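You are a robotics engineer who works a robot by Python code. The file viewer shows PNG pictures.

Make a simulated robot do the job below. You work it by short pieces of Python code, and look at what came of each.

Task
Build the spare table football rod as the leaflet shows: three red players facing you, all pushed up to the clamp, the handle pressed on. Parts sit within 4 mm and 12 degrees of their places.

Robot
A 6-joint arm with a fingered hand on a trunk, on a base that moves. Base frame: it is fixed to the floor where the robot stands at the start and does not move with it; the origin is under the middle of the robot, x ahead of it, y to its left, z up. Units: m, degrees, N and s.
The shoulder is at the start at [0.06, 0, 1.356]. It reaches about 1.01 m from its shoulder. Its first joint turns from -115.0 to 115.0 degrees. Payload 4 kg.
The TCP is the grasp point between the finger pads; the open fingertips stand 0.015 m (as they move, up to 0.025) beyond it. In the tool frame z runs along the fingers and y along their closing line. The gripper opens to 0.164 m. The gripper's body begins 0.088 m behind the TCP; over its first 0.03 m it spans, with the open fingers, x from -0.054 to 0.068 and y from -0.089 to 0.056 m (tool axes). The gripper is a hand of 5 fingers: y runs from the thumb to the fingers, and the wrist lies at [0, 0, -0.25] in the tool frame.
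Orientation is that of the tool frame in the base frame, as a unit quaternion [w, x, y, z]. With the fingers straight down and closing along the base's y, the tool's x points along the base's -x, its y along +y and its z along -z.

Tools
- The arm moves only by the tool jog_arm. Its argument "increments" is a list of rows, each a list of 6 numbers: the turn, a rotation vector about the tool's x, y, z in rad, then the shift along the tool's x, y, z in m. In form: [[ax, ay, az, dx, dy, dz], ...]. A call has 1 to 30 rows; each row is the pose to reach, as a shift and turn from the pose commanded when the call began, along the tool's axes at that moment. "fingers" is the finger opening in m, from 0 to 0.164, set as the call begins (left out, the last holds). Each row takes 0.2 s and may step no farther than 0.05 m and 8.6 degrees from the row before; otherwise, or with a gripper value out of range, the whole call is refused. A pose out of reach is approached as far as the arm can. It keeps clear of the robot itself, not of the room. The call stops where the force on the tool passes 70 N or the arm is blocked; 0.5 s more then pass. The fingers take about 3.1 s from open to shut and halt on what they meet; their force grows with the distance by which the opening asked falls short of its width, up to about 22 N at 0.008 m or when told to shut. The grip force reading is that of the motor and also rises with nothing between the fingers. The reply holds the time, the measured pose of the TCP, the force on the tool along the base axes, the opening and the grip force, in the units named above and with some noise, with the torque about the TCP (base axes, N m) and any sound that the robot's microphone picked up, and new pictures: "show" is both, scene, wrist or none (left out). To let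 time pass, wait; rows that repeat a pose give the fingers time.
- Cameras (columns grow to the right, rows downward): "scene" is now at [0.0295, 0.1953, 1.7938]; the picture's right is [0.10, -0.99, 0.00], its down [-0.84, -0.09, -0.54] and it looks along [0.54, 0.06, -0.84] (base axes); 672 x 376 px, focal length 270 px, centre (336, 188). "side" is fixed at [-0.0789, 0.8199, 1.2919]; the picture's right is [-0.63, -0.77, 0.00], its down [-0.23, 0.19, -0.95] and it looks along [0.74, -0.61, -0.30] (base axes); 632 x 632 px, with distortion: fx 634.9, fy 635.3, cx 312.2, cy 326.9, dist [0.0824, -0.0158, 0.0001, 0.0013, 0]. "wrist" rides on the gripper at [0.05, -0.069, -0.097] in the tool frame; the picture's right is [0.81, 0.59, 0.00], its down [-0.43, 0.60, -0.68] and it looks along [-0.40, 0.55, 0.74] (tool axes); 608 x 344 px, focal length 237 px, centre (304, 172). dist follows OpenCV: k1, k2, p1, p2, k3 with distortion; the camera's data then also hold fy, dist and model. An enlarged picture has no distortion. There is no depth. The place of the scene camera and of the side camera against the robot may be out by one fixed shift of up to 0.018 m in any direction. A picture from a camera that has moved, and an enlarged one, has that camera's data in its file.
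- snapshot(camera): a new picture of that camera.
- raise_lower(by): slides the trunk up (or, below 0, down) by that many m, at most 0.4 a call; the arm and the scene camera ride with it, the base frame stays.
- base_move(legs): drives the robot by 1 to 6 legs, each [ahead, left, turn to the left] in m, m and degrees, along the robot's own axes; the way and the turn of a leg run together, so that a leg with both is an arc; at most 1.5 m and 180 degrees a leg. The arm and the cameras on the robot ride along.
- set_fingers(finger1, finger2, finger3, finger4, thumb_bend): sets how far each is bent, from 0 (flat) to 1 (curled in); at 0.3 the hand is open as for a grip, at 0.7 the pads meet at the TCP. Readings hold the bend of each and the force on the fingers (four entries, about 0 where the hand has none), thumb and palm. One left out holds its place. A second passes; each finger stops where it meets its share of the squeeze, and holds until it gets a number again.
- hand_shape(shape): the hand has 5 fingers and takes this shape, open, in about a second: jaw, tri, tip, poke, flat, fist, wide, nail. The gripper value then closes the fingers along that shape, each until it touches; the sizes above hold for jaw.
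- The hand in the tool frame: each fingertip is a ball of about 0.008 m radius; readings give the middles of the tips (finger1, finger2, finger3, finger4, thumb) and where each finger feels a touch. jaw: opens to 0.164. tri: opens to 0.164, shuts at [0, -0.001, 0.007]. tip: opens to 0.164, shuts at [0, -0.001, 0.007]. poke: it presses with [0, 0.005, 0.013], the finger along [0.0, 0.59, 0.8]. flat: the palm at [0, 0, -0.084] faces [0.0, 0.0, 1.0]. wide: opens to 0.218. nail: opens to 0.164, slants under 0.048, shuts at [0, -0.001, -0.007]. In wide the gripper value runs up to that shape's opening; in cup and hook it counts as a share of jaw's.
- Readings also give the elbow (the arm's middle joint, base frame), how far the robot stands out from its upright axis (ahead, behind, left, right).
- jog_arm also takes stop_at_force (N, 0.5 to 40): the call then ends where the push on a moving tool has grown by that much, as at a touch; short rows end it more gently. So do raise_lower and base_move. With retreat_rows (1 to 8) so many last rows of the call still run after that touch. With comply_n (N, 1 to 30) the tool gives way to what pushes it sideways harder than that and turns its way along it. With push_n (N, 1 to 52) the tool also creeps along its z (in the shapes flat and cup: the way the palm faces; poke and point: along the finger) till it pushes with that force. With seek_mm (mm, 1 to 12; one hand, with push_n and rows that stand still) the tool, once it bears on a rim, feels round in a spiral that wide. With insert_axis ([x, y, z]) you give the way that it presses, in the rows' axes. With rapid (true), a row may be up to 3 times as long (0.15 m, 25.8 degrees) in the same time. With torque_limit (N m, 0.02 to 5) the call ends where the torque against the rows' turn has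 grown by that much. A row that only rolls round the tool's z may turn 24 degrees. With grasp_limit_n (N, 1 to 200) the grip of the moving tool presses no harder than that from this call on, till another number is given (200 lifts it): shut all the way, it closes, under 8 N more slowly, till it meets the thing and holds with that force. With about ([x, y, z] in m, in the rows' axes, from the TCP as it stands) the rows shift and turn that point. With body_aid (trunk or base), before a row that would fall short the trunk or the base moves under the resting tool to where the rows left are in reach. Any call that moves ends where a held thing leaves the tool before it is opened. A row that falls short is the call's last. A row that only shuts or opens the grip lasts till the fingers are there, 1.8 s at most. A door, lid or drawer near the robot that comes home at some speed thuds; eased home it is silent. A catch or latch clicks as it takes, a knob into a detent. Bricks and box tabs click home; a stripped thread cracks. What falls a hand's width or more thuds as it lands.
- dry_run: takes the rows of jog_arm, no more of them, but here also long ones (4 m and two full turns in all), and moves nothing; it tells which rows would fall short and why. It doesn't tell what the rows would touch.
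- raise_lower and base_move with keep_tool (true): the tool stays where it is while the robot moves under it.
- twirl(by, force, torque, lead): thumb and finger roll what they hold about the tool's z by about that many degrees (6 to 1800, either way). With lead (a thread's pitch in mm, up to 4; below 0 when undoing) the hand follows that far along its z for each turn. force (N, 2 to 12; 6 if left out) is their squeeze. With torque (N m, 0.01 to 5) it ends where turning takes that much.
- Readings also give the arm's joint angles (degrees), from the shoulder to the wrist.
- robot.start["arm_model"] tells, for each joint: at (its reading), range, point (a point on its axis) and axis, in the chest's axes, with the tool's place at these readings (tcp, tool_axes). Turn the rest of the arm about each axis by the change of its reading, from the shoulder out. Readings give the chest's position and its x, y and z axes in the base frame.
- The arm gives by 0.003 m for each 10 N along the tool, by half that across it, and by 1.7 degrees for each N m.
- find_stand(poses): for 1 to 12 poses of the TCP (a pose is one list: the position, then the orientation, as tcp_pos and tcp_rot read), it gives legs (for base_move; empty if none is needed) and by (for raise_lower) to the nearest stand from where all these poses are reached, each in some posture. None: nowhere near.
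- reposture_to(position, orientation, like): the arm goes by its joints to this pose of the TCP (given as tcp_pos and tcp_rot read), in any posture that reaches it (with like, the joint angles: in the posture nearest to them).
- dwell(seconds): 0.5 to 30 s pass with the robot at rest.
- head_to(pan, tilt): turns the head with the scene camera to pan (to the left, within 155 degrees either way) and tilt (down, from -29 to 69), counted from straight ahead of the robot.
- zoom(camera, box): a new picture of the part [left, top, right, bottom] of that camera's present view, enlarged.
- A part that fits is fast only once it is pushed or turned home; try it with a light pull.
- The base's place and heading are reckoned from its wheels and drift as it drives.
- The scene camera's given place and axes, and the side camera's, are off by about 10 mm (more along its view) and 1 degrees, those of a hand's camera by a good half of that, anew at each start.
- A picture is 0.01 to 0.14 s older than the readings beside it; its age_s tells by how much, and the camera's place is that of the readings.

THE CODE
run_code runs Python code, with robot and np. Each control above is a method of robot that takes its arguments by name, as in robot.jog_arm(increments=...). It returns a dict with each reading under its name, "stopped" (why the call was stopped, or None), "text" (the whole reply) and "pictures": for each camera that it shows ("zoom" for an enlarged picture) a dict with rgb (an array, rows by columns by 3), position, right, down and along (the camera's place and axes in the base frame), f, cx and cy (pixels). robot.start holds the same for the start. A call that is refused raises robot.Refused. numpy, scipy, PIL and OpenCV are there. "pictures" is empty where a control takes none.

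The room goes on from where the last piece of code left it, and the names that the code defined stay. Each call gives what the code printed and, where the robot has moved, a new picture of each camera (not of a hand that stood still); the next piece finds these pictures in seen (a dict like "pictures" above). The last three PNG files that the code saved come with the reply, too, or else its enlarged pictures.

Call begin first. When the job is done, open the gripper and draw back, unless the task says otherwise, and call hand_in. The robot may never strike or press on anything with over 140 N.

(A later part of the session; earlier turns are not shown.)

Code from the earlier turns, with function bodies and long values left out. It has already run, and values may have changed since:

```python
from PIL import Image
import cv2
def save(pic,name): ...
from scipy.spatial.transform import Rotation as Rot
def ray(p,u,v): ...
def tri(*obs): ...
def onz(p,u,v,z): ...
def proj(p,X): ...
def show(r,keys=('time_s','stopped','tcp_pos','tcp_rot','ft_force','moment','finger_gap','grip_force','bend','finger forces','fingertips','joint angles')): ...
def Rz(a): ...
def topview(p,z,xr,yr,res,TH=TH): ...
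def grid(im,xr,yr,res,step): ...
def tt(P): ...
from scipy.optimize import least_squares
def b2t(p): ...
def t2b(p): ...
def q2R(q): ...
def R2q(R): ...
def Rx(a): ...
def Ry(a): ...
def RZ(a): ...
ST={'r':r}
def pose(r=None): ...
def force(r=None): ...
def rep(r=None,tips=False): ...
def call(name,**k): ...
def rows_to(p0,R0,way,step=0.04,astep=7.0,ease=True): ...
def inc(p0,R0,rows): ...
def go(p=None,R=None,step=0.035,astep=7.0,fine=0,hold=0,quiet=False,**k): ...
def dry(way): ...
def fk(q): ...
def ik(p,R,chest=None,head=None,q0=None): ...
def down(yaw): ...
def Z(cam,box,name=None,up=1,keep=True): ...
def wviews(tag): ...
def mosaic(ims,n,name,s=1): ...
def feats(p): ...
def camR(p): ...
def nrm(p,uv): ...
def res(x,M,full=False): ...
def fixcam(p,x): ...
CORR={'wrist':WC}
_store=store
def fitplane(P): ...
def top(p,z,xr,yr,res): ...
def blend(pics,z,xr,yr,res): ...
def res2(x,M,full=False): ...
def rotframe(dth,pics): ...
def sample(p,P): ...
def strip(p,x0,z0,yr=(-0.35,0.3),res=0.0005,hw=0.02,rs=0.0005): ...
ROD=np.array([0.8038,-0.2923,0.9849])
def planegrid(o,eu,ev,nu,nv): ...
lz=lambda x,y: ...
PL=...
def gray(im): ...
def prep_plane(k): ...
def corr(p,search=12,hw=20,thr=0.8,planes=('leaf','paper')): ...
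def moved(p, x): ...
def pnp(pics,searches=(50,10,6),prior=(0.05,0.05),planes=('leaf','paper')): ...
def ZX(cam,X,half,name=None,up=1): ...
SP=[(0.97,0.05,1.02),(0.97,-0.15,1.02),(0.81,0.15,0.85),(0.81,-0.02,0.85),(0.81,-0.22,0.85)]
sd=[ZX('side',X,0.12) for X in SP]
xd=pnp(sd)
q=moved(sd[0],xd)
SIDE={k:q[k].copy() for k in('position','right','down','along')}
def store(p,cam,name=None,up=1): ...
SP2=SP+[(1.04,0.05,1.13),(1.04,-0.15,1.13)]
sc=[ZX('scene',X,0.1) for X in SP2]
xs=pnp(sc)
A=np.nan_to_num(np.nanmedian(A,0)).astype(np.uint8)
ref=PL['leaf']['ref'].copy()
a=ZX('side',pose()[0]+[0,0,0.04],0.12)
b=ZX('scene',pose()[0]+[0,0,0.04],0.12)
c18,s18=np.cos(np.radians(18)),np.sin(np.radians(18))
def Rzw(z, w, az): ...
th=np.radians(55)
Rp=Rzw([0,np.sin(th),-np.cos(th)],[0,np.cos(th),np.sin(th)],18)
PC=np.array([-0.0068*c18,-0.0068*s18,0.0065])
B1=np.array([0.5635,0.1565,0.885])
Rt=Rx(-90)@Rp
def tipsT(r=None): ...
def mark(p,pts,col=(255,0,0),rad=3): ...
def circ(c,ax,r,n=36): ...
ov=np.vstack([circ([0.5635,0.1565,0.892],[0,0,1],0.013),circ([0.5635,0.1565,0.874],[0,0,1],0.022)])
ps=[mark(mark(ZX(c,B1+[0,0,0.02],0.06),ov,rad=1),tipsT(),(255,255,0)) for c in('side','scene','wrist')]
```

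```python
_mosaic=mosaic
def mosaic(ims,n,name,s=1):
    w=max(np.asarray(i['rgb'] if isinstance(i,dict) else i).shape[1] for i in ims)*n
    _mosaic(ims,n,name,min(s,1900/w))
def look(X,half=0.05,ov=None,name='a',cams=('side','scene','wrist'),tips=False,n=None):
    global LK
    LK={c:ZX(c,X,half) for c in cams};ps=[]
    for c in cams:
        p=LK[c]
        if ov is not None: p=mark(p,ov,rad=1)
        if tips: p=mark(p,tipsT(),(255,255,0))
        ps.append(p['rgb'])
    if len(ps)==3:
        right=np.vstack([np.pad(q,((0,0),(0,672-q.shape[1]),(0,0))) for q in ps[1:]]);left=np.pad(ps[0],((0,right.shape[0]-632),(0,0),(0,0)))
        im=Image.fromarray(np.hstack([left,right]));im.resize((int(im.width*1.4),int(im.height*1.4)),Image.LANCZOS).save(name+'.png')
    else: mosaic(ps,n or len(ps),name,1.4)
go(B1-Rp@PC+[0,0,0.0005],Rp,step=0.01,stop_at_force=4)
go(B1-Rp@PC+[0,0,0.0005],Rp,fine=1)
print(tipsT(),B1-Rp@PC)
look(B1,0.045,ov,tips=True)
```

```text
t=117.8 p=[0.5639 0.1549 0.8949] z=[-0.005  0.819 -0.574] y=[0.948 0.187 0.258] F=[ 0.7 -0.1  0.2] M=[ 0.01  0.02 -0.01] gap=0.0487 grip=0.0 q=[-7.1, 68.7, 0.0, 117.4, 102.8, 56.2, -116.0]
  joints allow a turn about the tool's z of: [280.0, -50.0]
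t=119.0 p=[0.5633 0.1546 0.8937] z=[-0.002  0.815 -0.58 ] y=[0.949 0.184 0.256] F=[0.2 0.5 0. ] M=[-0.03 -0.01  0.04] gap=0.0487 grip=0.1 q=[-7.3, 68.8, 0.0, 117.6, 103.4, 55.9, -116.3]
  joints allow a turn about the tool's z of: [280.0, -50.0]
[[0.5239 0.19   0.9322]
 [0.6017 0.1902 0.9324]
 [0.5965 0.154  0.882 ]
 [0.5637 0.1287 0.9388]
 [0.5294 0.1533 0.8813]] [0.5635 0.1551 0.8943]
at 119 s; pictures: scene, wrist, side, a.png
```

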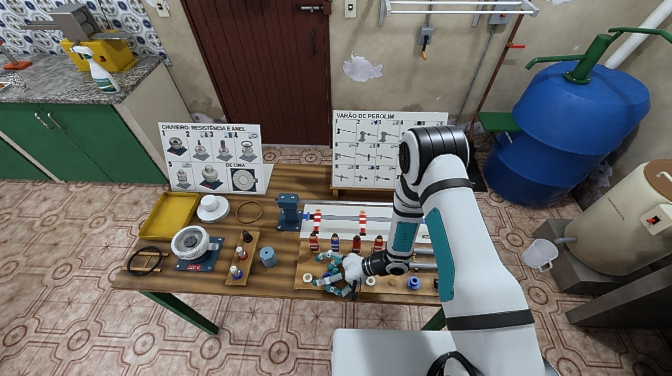

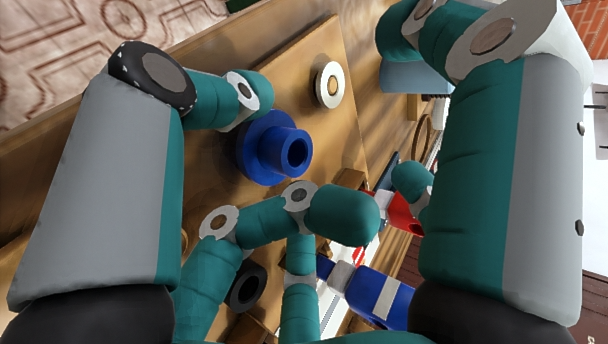

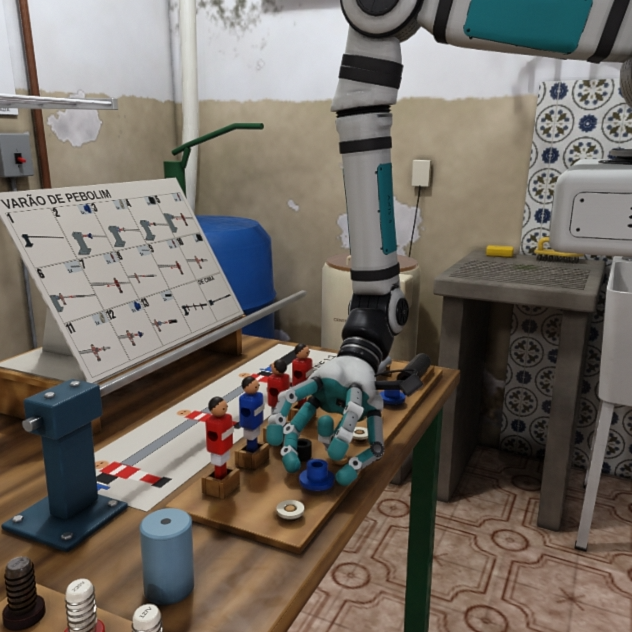

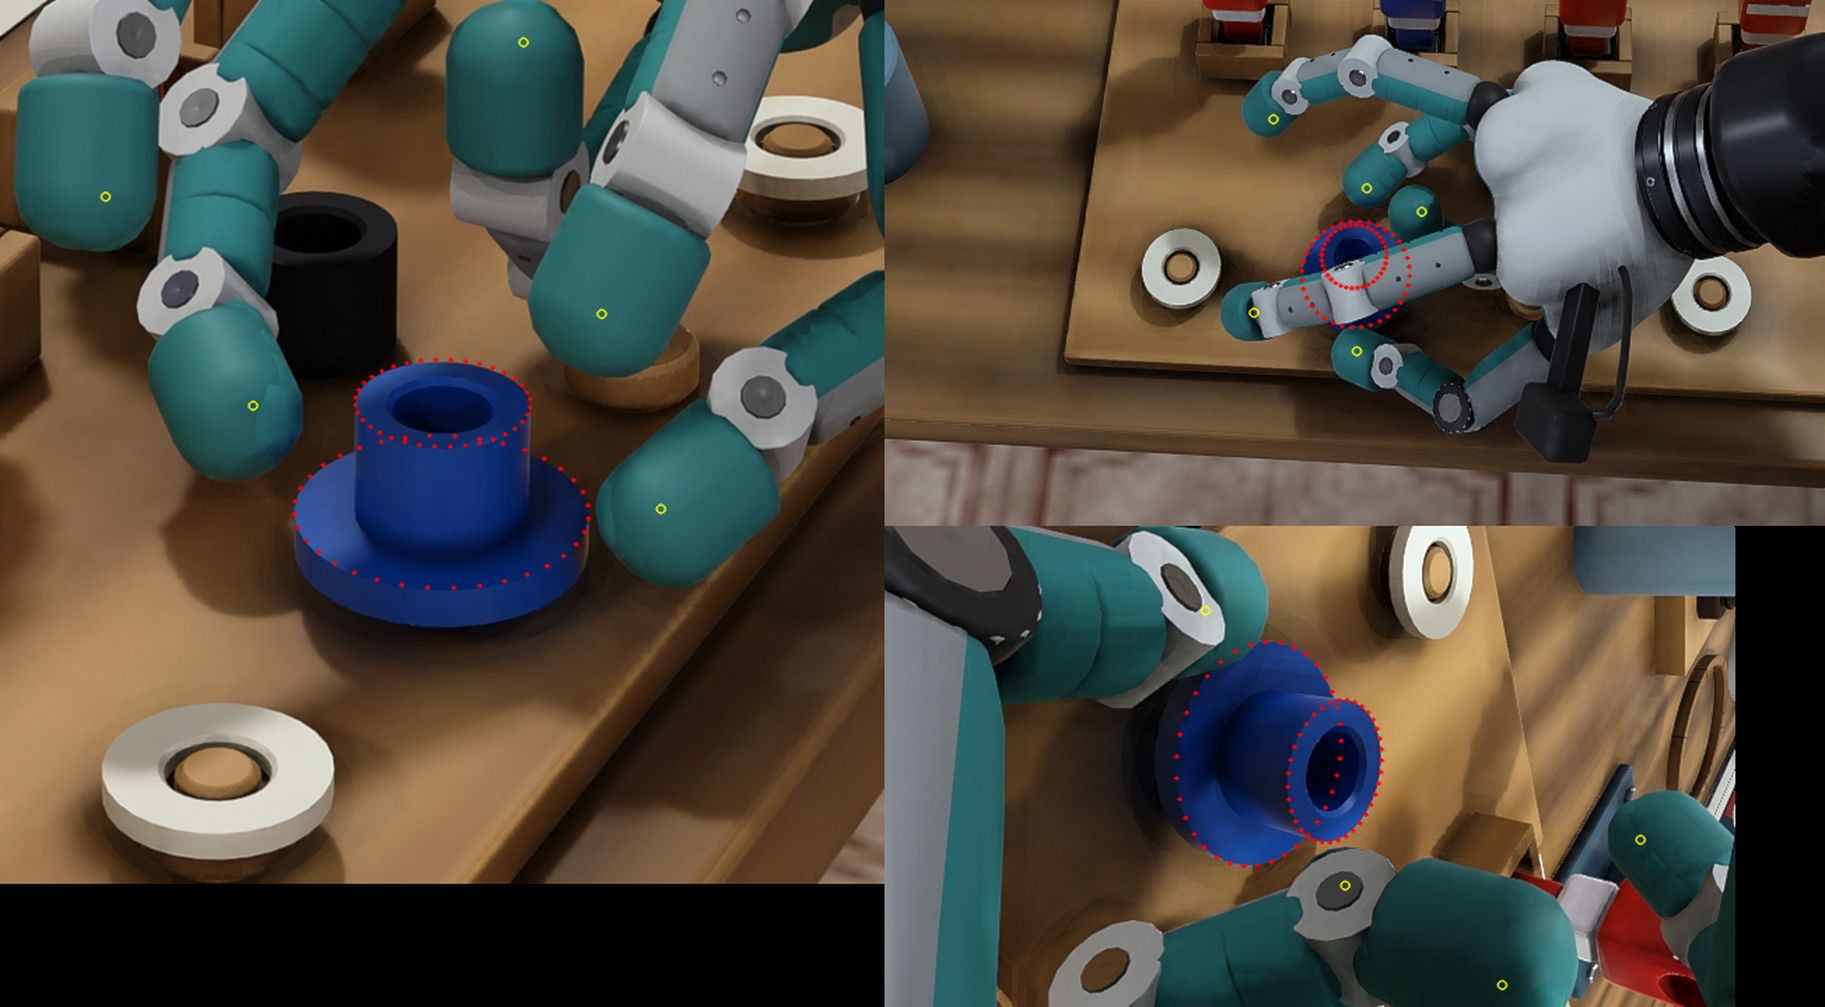

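```python
def rel(d,R=None,**k):
    p,R0=pose();return go(p+np.array(d),R0 if R is None else R,**k)
rel([0.0003,0.0004,0.0013])
call('set_fingers',finger3=0.61,thumb_bend=0.61);rep(tips=True)
call('set_fingers',finger3=0.7,thumb_bend=0.7);rep(tips=True)
call('dwell',seconds=1);rep(tips=True);print(tipsT())
look(B1,0.035,ov,tips=True)
```

```text
t=119.7 p=[0.5641 0.1545 0.8971] z=[-0.     0.815 -0.579] y=[0.949 0.183 0.257] F=[ 1.2  0.2 -0.2] M=[ 0.03 -0.01 -0.02] gap=0.0487 grip=0.0 q=[-7.4, 68.5, 0.0, 117.8, 103.5, 55.9, -116.2]
  joints allow a turn about the tool's z of: [280.0, -50.0]
t=120.5 p=[0.5641 0.1545 0.8972] z=[ 0.003  0.815 -0.579] y=[0.949 0.18  0.259] F=[ 0.3 -0.3  0.4] M=[ 0.   -0.01 -0.01] gap=0.0476 grip=0.0 q=[-7.4, 68.5, 0.0, 117.8, 103.5, 55.9, -116.2]
  bend=[0.42, 0.42, 0.61, 1.0, 0.6] ff=[0.0, 0.0, 0.0, 0.0, 0.1, 0.0] tips=[[0.0617, -0.021, 0.0066], [0.0374, 0.0529, 0.0065], [-0.0165, 0.0221, 0.0056], [0.0205, 0.0072, -0.0472], [-0.0001, -0.0269, 0.0055]]
  mean force: [-0.32, -0.28, 0.06]
t=121.8 p=[0.564  0.1544 0.8976] z=[-0.002  0.815 -0.58 ] y=[0.949 0.184 0.256] F=[0.8 0.2 0.6] M=[ 0.01 -0.04  0.  ] gap=0.0489 grip=7.8 q=[-7.3, 68.4, 0.0, 117.8, 103.4, 55.9, -116.1]
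  bend=[0.42, 0.42, 0.57, 1.0, 0.7] ff=[0.0, 0.1, 7.7, 0.0, 8.4, 0.0] tips=[[0.0617, -0.021, 0.0066], [0.0374, 0.0529, 0.0065], [-0.0174, 0.0255, 0.0138], [0.0205, 0.0072, -0.0472], [0.0004, -0.0064, 0.0074]]
  mean force: [-0.55, -1.23, 1.52] / touch: [-, -, [-0.0153, 0.0205, 0.011], -, [-0.0021, -0.0026, 0.0087]]
t=122.8 p=[0.5642 0.1542 0.8975] z=[-0.     0.815 -0.579] y=[0.949 0.183 0.257] F=[ 0.2 -0.4  0.5] M=[ 0.01 -0.06 -0.03] gap=0.0499 grip=8.3 q=[-7.3, 68.4, 0.0, 117.9, 103.6, 55.9, -116.3]
  bend=[0.42, 0.42, 0.55, 1.0, 0.7] ff=[0.1, 0.0, 7.6, 0.0, 8.3, 0.0] tips=[[0.0617, -0.021, 0.0066], [0.0374, 0.0529, 0.0065], [-0.0199, 0.0268, 0.0151], [0.0205, 0.0072, -0.0472], [0.0, -0.0018, 0.0046]]
  mean force: [0.41, -0.71, 1.47] / touch: [-, -, [-0.0168, 0.024, 0.0114], -, [-0.0032, 0.0021, 0.0072]]
[[0.5248 0.1897 0.936 ]
 [0.6026 0.1898 0.9363]
 [0.5959 0.1605 0.8802]
 [0.5646 0.1283 0.9425]
 [0.5625 0.1577 0.8944]]
at 123 s; pictures: scene, wrist, side, a.png
```

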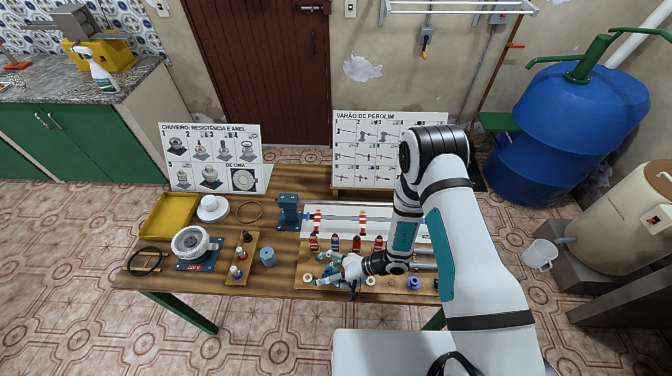

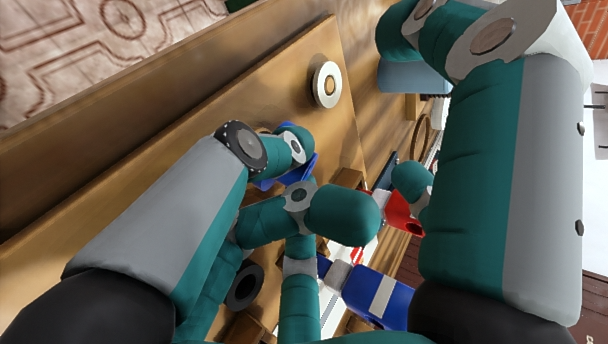

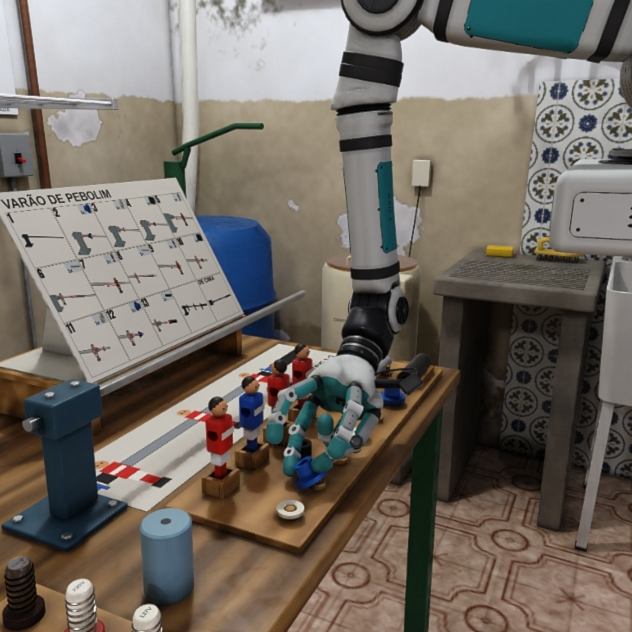

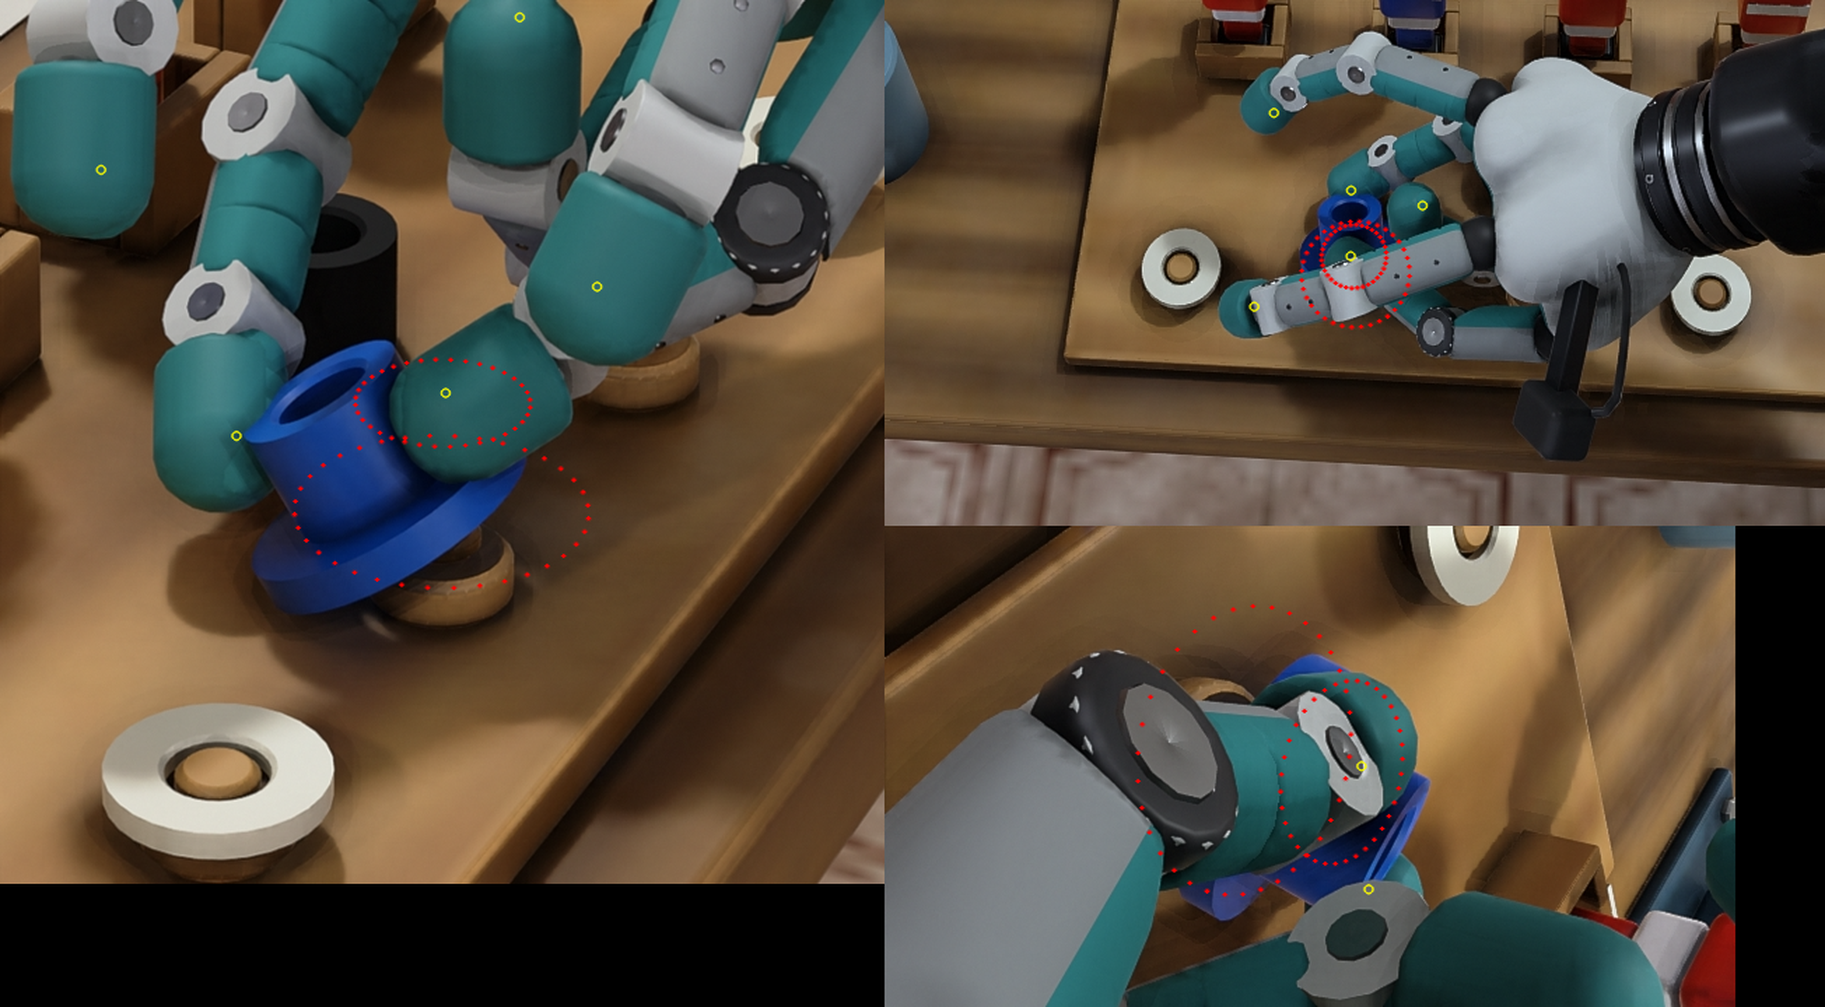

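```python
# solids of revolution: cylinders (s0,s1,R) along the axis from the reference point, and the bore's mouth radius
MOD={'bear':dict(cyl=[(-0.018,0,0.013),(-0.024,-0.018,0.022)],mouth=[(0,0.0085,1),(-0.024,0.0085,-1)]),
     'wash':dict(cyl=[(-0.004,0,0.016)],mouth=[(0,0.0085,1),(-0.004,0.0085,-1)]),
     'bump':dict(cyl=[(-0.020,0,0.0135)],mouth=[(0,0.0085,1),(-0.020,0.0085,-1)]),
     'tube':dict(cyl=[(-0.157,0,0.010)],mouth=[]),
     'handle':dict(cyl=[(-0.11,0,0.016)],mouth=[(0,0.0085,1)]),
     'rod':dict(cyl=[(0.004,0.12,0.007)],mouth=[])}
def basis(ax):
    ax=ax/np.linalg.norm(ax);a=np.cross(ax,[1,0,0] if abs(ax[0])<0.9 else [0,1,0]);a/=np.linalg.norm(a);return a,np.cross(ax,a),ax
def edges(m,c,ax,cam,n=48):
    a,b,ax=basis(np.array(ax,float));t=np.linspace(0,2*np.pi,n,endpoint=False);rad=np.cos(t)[:,None]*a+np.sin(t)[:,None]*b;tan=-np.sin(t)[:,None]*a+np.cos(t)[:,None]*b
    P=[];T=[]
    for s0,s1,R in m['cyl']:
        for s in(s0,s1): P.append(c+s*ax+R*rad);T.append(tan)
        d=cam-c;d=d-ax*(d@ax);D=np.linalg.norm(d);d/=D
        if D>R*1.05:
            e=np.cross(ax,d);k=max(3,int((s1-s0)/0.002));ss=np.linspace(s0+0.001,s1-0.001,k)
            for sg in(1,-1): P.append(c+ss[:,None]*ax+R*(d*R/D+sg*e*np.sqrt(1-(R/D)**2)));T.append(np.tile(ax,(k,1)))
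    for s,R,sg in m['mouth']:
        if sg*((cam-c-s*ax)@ax)>0: P.append(c+s*ax+R*rad);T.append(tan)
    P=np.vstack(P);T=np.vstack(T);d=cam-P;d/=np.linalg.norm(d,axis=1)[:,None]
    Q=P[:,None]+d[:,None]*np.linspace(0.0004,0.05,60)[None,:,None]-c;s=Q@ax;rr=np.sqrt(np.maximum((Q**2).sum(-1)-s*s,0));hid=np.zeros(len(P),bool)
    for s0,s1,R in m['cyl']: hid|=((s>s0+0.0001)&(s<s1-0.0001)&(rr<R-0.0001)).any(1)
    return P[~hid],T[~hid]
def projN(p,P):
    d=P-p['position'];z=d@p['along'];return np.c_[p['cx']+p['f']*(d@p['right'])/z,p['cy']+p['f']*(d@p['down'])/z],z
def edgeobs(p,P,T,rng_m,minG=10,noteal=True):
    uv,z=projN(p,P);uv2,_=projN(p,P+T*1e-4);t=uv2-uv;t/=np.linalg.norm(t,axis=1)[:,None]+1e-12;nn=np.c_[-t[:,1],t[:,0]]
    sc=p['f']/np.median(z);K=max(3,int(rng_m*sc));ks=np.arange(-K-1,K+2)
    if 'blur' not in p: p['blur']=cv2.GaussianBlur(np.sqrt(p['rgb'].astype(np.float32))*16,(0,0),0.9)
    S=uv[:,None]+nn[:,None]*ks[None,:,None]-0.5
    I=sum(cv2.remap(p['blur'],(S[...,0]+t[:,0:1]*o).astype(np.float32),(S[...,1]+t[:,1:2]*o).astype(np.float32),cv2.INTER_LINEAR,borderMode=cv2.BORDER_REPLICATE) for o in(-2,0,2))/3
    G=np.linalg.norm(I[:,2:]-I[:,:-2],axis=-1);W=np.minimum(G,40)*np.exp(-0.5*(ks[1:-1]/(0.8*K))**2)
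    pk=np.zeros_like(G,bool);pk[:,1:-1]=(G[:,1:-1]>=G[:,2:])&(G[:,1:-1]>=G[:,:-2]);k=np.argmax(W*pk,1).clip(1,G.shape[1]-2);ii=np.arange(len(P))
    g0,g1,g2=G[ii,k-1],G[ii,k],G[ii,k+1];off=ks[1:-1][k]+np.clip(0.5*(g0-g2)/(g0-2*g1+g2-1e-9),-0.5,0.5)
    H,Wd=p['rgb'].shape[:2];ok=pk[ii,k]&(g1>minG)&(uv[:,0]>3)&(uv[:,1]>3)&(uv[:,0]<Wd-3)&(uv[:,1]<H-3)&(z>0)
    if noteal:
        teal=(I[...,1]>I[...,0]*1.18)&(I[...,2]<I[...,1]*1.12)
        ok&=~(teal[ii,np.clip(k-1,0,None)]|teal[ii,np.clip(k+3,None,I.shape[1]-1)])
    return ok,uv+nn*off[:,None],nn,sc
def fitrev(m,c,ax,pics,ranges=(0.002,0.001,0.0006,0.0004),axprior=0.3,cprior=0.01,verbose=True,**kw):
    if isinstance(m,str): m=MOD[m]
    c=np.array(c,float);ax=np.array(ax,float)/np.linalg.norm(ax);c0,ax0=c.copy(),ax.copy()
    for rg in ranges:
      for it in range(2):
        O=[]
        for p in pics:
            P,T=edges(m,c,ax,p['position']);ok,uv,nn,sc=edgeobs(p,P,T,rg,**kw);O.append((p,P[ok]-c,uv[ok],nn[ok],sc))
        a,b,_=basis(ax)
        def f(x):
            R=Rot.from_rotvec(a*x[3]+b*x[4]).as_matrix()
            o=[((projN(p,c+x[:3]+P@R.T)[0]-uv)*nn).sum(1)/sc*1000 for p,P,uv,nn,sc in O]
            return np.r_[np.concatenate(o),(c+x[:3]-c0)/cprior*0.15,(R@ax-ax0)/axprior*0.15]
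        x=least_squares(f,np.zeros(5),loss='cauchy',f_scale=max(0.15,rg*250),x_scale=[1e-3]*3+[0.05]*2).x
        e=f(x)[:-6];c=c+x[:3];ax=Rot.from_rotvec(a*x[3]+b*x[4]).apply(ax)
    if verbose: print('fit',c,ax,'n',[len(o[1]) for o in O],'med',np.median(abs(e)).round(3))
    return c,ax
def showfit(m,c,ax,pics,name='a',extra=None):
    if isinstance(m,str): m=MOD[m]
    ps=[mark(p,edges(m,np.array(c),np.array(ax),p['position'])[0],rad=1) for p in pics]
    if extra is not None: ps=[mark(p,extra,(255,255,0),rad=1) for p in ps]
    tile(ps,name)
def tile(ps,name='a'):
    ps=[p['rgb'] for p in ps]
    if len(ps)==3 and ps[0].shape[0]==632:
        right=np.vstack([np.pad(q,((0,0),(0,672-q.shape[1]),(0,0))) for q in ps[1:]]);left=np.pad(ps[0],((0,right.shape[0]-632),(0,0),(0,0)))
        im=Image.fromarray(np.hstack([left,right]));im.resize((int(im.width*1.4),int(im.height*1.4)),Image.LANCZOS).save(name+'.png')
    else: mosaic(ps,min(2,len(ps)),name,1.4)
c0,e0=tri((LK['side'],322/1.4,392/1.4),(LK['scene'],1350/1.4-632,211/1.4));print(c0,e0)
pics=[LK[k] for k in('side','scene','wrist')]
c,ax=fitrev('bear',c0,[0.55,0.1,0.83],pics,ranges=(0.003,0.002,0.001,0.0006));showfit('bear',c,ax,pics)
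```

```text
[0.5823 0.1597 0.8909] [0.0004, 0.0004]
fit [0.5826 0.1596 0.8907] [0.5126 0.0965 0.8532] n [149, 129, 99] med 0.081
at 123 s; pictures: a.png
```

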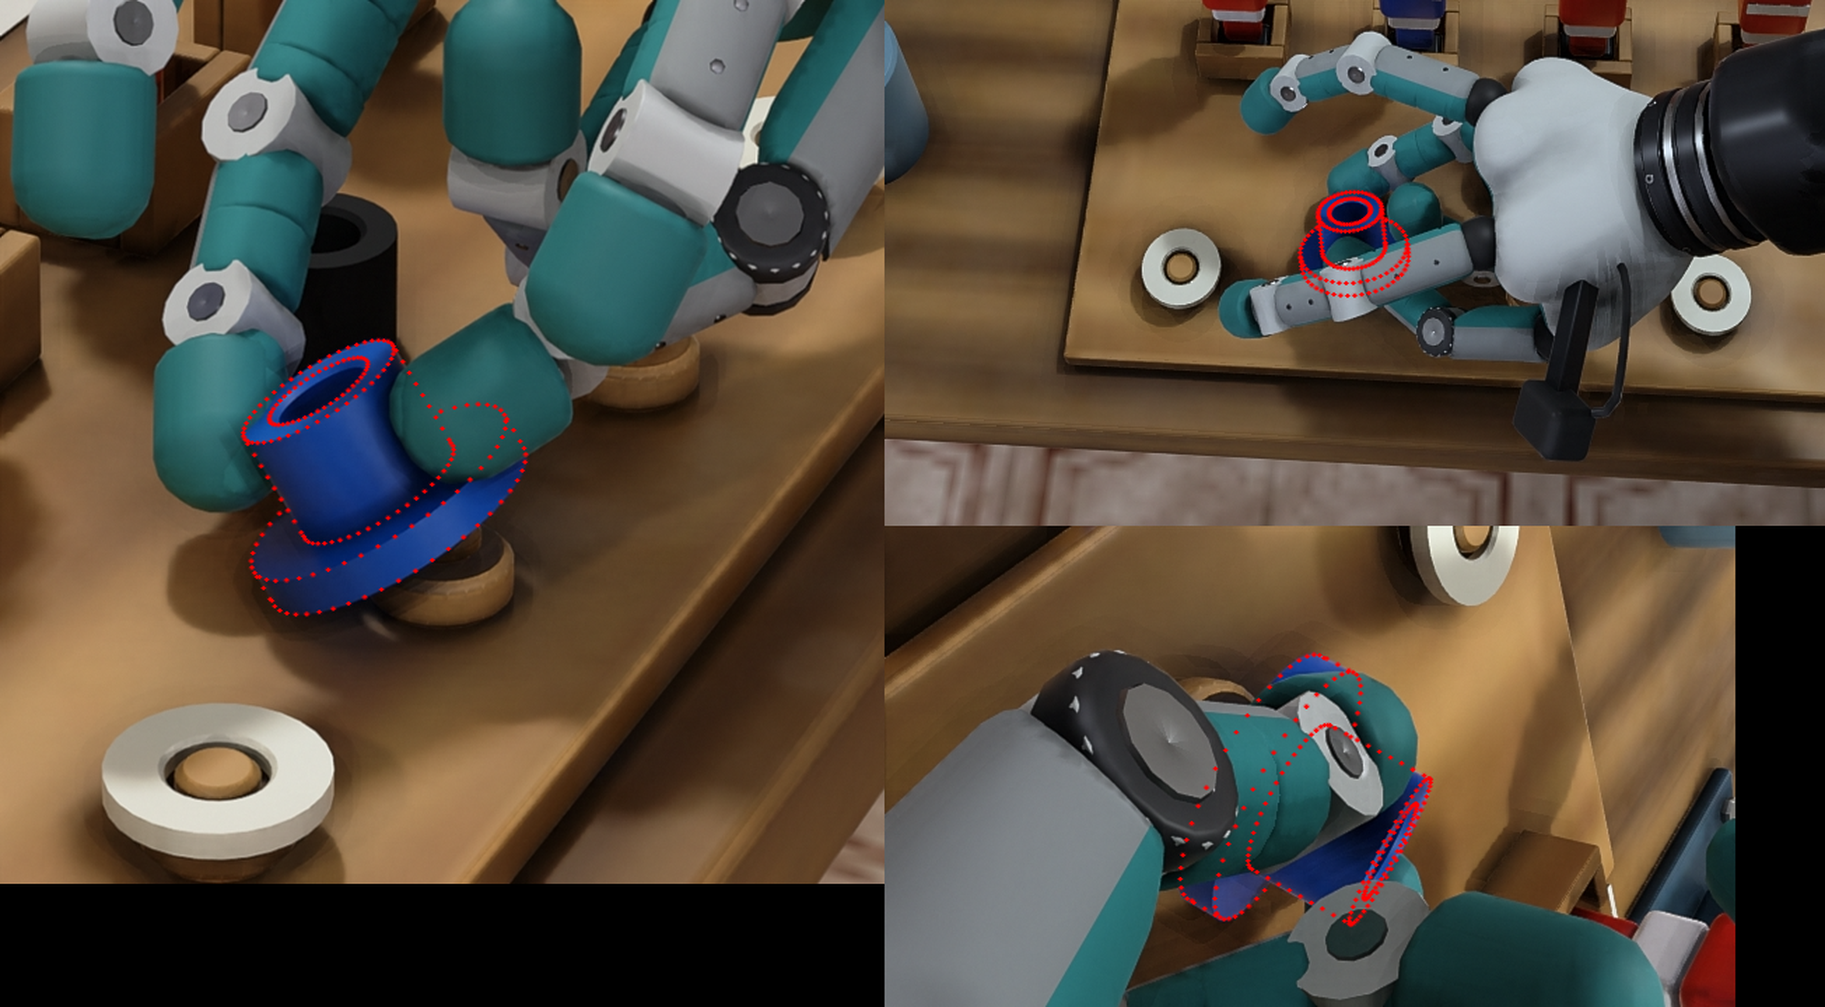

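```python
def intool(c,ax):
    p,R=pose();return R.T@(c-p),R.T@ax
def inworld(ct,at):
    p,R=pose();return p+R@ct,R@at
def align(a,b):
    a=np.array(a,float)/np.linalg.norm(a);b=np.array(b,float)/np.linalg.norm(b);v=np.cross(a,b);s=np.linalg.norm(v)
    return np.eye(3) if s<1e-9 else Rot.from_rotvec(v/s*np.arctan2(s,a@b)).as_matrix()
def measure(m,ct,at,half=0.035,name='a',cams=('side','scene','wrist'),ranges=(0.003,0.002,0.001,0.0006),extra=None,mid=None,**kw):
    global LK
    c,ax=inworld(ct,at);cy=MOD[m]['cyl'];s=(min(k[0] for k in cy)+max(k[1] for k in cy))/2 if mid is None else mid
    LK={k:ZX(k,c+s*ax,half) for k in cams};pics=[LK[k] for k in cams]
    c,ax=fitrev(m,c,ax,pics,ranges=ranges,**kw);showfit(m,c,ax,pics,name,extra)
    ct2,at2=intool(c,ax);print('in tool',ct2,at2,'moved mm',((ct2-ct)*1000).round(1),'deg',np.degrees(np.arccos(min(1,at2@at))).round(1))
    return ct2,at2
ct,at=intool(c,ax);print(ct,at)
rel([0,0,0.009],step=0.003);call('dwell',seconds=1);rep(tips=True)
ct,at=measure('bear',ct,at)
p,R=pose();R2=align(R@at,[0,0,1])@R;p2=np.array([0.5635,0.1565,0.892])-R2@ct
print(ik(p2,R2))
for nm,k in dict(thumbjoint=[0,-0.052,-0.035],f4joint=[-0.045,-0.015,-0.035],cam=[0.06,-0.095,-0.1],thumbknuckle=[0,-0.06,-0.088],f4kn=[-0.057,-0.019,-0.088],wrist=[0,0,-0.25]).items(): print(nm,p2+R2@np.array(k))
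```

```text
[-0.0081  0.0166  0.0083] [ 0.5516  0.7233 -0.4154]
t=124.0 p=[0.5633 0.1547 0.904 ] z=[-0.     0.815 -0.579] y=[0.949 0.183 0.257] F=[-0.1 -0.2 -0.2] M=[-0.02  0.02 -0.01] gap=0.0475 grip=5.0 q=[-7.4, 67.0, 0.0, 118.9, 103.3, 55.8, -115.8]
  touch: [-, -, [-0.0122, 0.0147, 0.0118], -, [-0.0027, -0.0098, 0.0096]] / joints allow a turn about the tool's z of: [280.0, -50.0]
t=125.0 p=[0.5633 0.1547 0.9039] z=[-0.003  0.815 -0.579] y=[0.949 0.184 0.255] F=[-0.1 -0.3 -0.1] M=[-0.   -0.03 -0.01] gap=0.0502 grip=9.0 q=[-7.4, 67.1, 0.0, 118.9, 103.3, 55.8, -115.8]
  bend=[0.42, 0.42, 0.55, 1.0, 0.74] ff=[0.0, 0.0, 9.5, 0.0, 9.3, 0.0] tips=[[0.0617, -0.021, 0.0066], [0.0374, 0.0529, 0.0065], [-0.0201, 0.0263, 0.0146], [0.0205, 0.0072, -0.0472], [0.0003, -0.0009, 0.0016]]
  mean force: [-0.18, -0.08, -0.1] / touch: [-, -, [-0.0165, 0.0236, 0.0102], -, [-0.0029, 0.002, 0.0049]]
fit [0.5821 0.1591 0.8991] [0.5337 0.0945 0.8404] n [149, 121, 68] med 0.115
in tool [-0.0072  0.0174  0.0064] [ 0.5352  0.7381 -0.4109] moved mm [ 0.9  0.7 -2. ] deg 1.3
(array([  -7. ,   79.5,    0. ,  121.2,  123.2,   76.4, -163.3]), np.True_, 0.0)
thumbjoint [0.5009 0.1149 0.8616]
f4joint [0.5566 0.0982 0.8649]
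cam [0.4123 0.0818 0.8887]
thumbknuckle [0.4805 0.0679 0.8775]
f4kn [0.5472 0.0459 0.8773]
wrist [ 0.4742 -0.0644  0.9883]
at 125 s; pictures: scene, wrist, side, a.png
```

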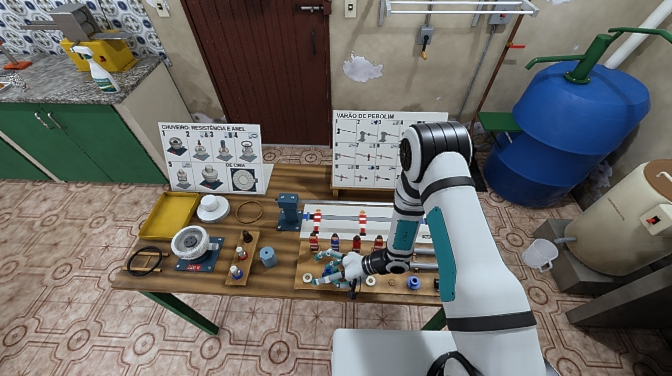

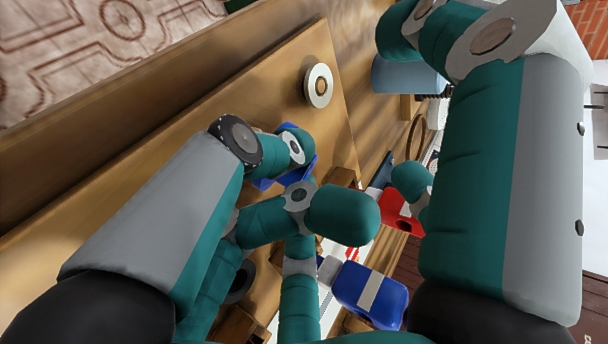

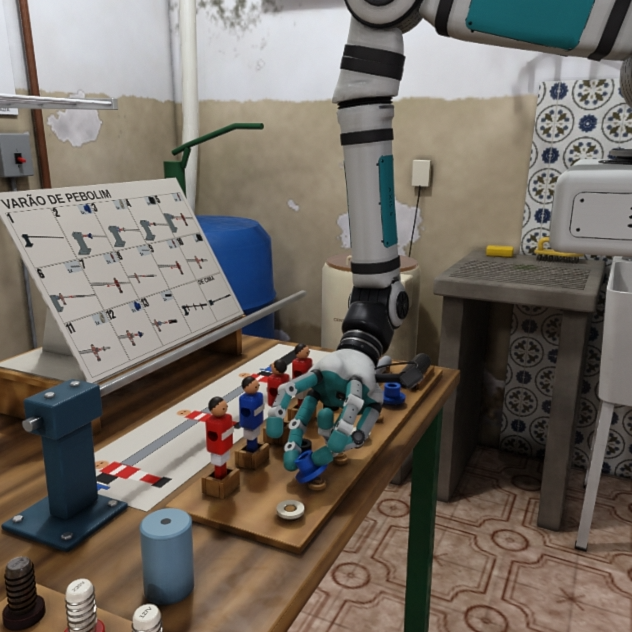

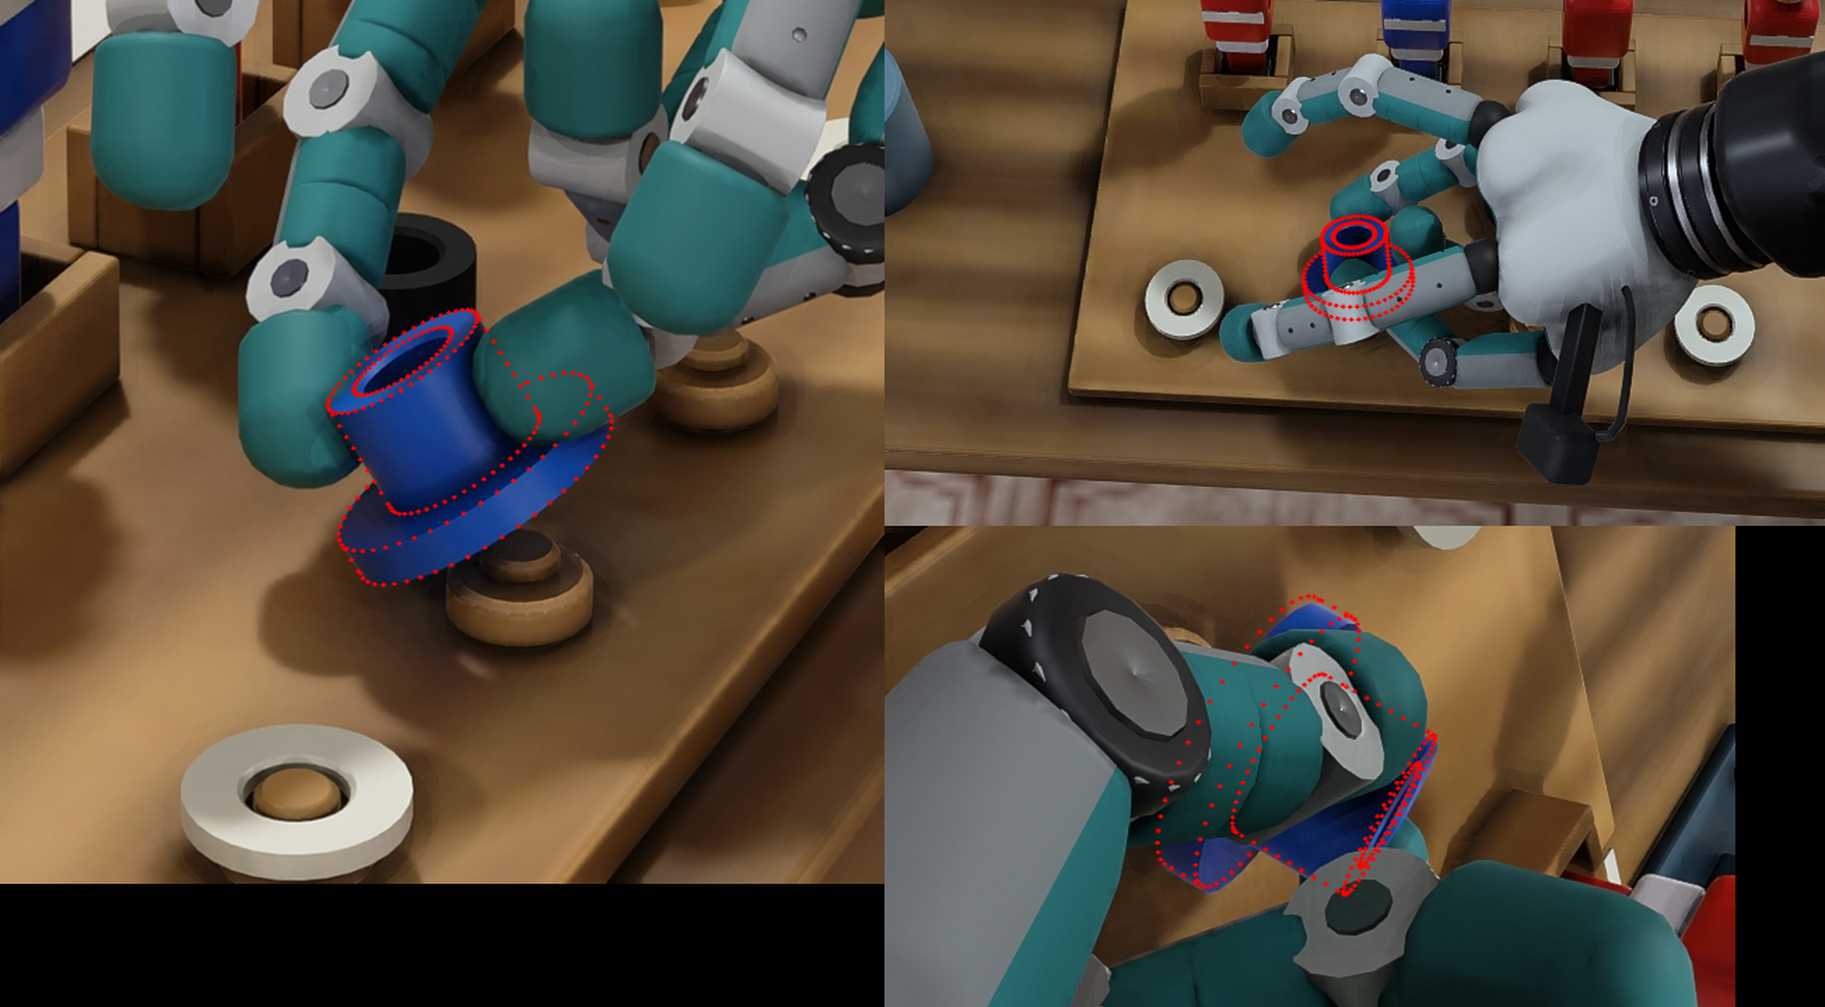

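```python
def fing(r=None,idx=(2,4)):
    r=r or ST['r'];print(r['time_s'],[r['bend'][i] for i in idx],[r['finger forces'][i] for i in idx],[r['fingertips'][i] for i in idx],r.get('touch'))
for i in range(8): call('dwell',seconds=0.5);fing()
```

```text
125.5 [0.55, 0.74] [9.4, 9.3] [[-0.0201, 0.0263, 0.0146], [0.0003, -0.0009, 0.0016]] [None, None, [-0.0168, 0.0229, 0.0104], None, [-0.003, 0.0014, 0.0053]]
126.0 [0.55, 0.74] [9.4, 9.3] [[-0.0201, 0.0263, 0.0146], [0.0003, -0.0009, 0.0016]] [None, None, [-0.0175, 0.023, 0.0099], None, [-0.0027, 0.0026, 0.0049]]
126.5 [0.55, 0.74] [9.3, 9.3] [[-0.0201, 0.0263, 0.0146], [0.0003, -0.0009, 0.0016]] [None, None, [-0.0175, 0.0235, 0.0099], None, [-0.0028, 0.0025, 0.0045]]
127.0 [0.55, 0.74] [9.4, 9.4] [[-0.0201, 0.0263, 0.0146], [0.0003, -0.0009, 0.0016]] [None, None, [-0.0166, 0.0228, 0.0096], None, [-0.0026, 0.0027, 0.0051]]
127.5 [0.55, 0.74] [9.4, 9.4] [[-0.0201, 0.0263, 0.0146], [0.0003, -0.0009, 0.0016]] [None, None, [-0.0173, 0.0225, 0.0096], None, [-0.0032, 0.0019, 0.0052]]
128.0 [0.55, 0.74] [9.4, 9.3] [[-0.0201, 0.0263, 0.0146], [0.0003, -0.0009, 0.0016]] [None, None, [-0.0167, 0.0222, 0.0105], None, [-0.002, 0.0023, 0.0054]]
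128.5 [0.55, 0.74] [9.3, 9.3] [[-0.0201, 0.0263, 0.0146], [0.0003, -0.0009, 0.0016]] [None, None, [-0.017, 0.023, 0.0098], None, [-0.0028, 0.0021, 0.0053]]
129.0 [0.55, 0.74] [9.4, 9.3] [[-0.0201, 0.0263, 0.0146], [0.0003, -0.0009, 0.0016]] [None, None, [-0.0169, 0.0236, 0.0098], None, [-0.0031, 0.0021, 0.0055]]
at 129 s; pictures: scene, wrist, side
```

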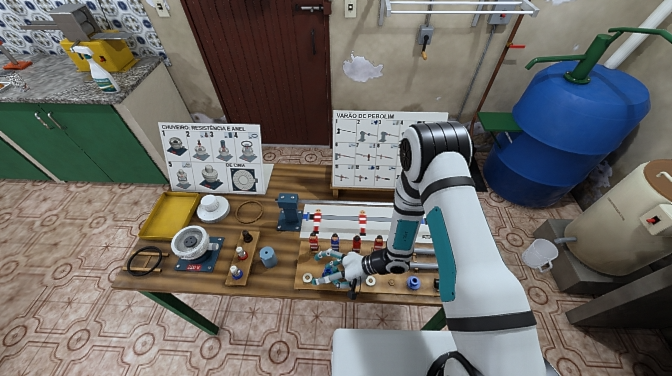

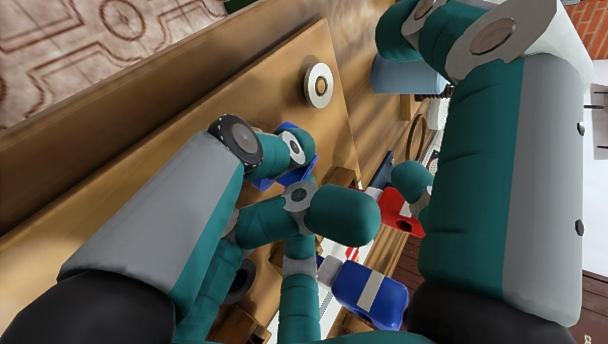

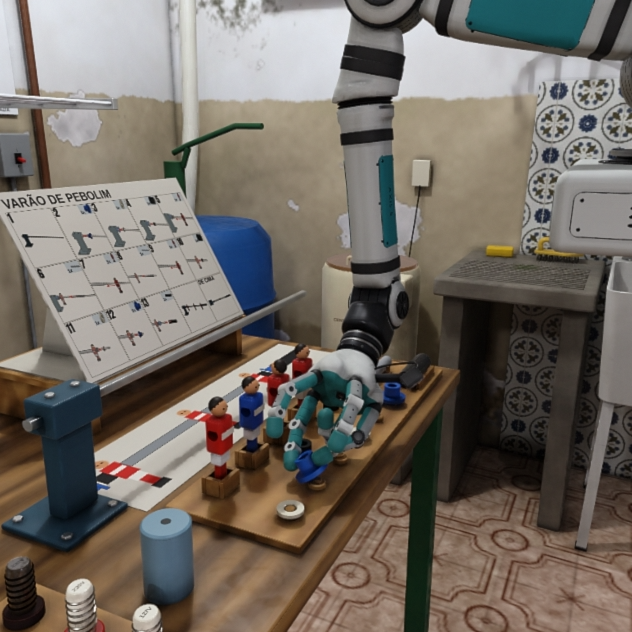

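```python
call('set_fingers',thumb_bend=0.68,finger3=0.72);fing()
call('dwell',seconds=1);fing()
look(inworld(ct,at)[0]-[0.005,0,0.01],0.035,tips=True)
```

```text
130.3 [0.6, 0.7] [6.4, 6.3] [[-0.0124, 0.0221, 0.0117], [-0.0003, -0.0134, 0.0093]] [None, None, [-0.0105, 0.0166, 0.0118], None, [-0.002, -0.0073, 0.0099]]
131.3 [0.61, 0.66] [7.1, 7.2] [[-0.0091, 0.0218, 0.0117], [-0.0006, -0.0119, 0.0047]] [None, None, [-0.0077, 0.0167, 0.0104], None, [-0.0006, -0.0065, 0.0057]]
at 131 s; pictures: scene, wrist, side, a.png
```

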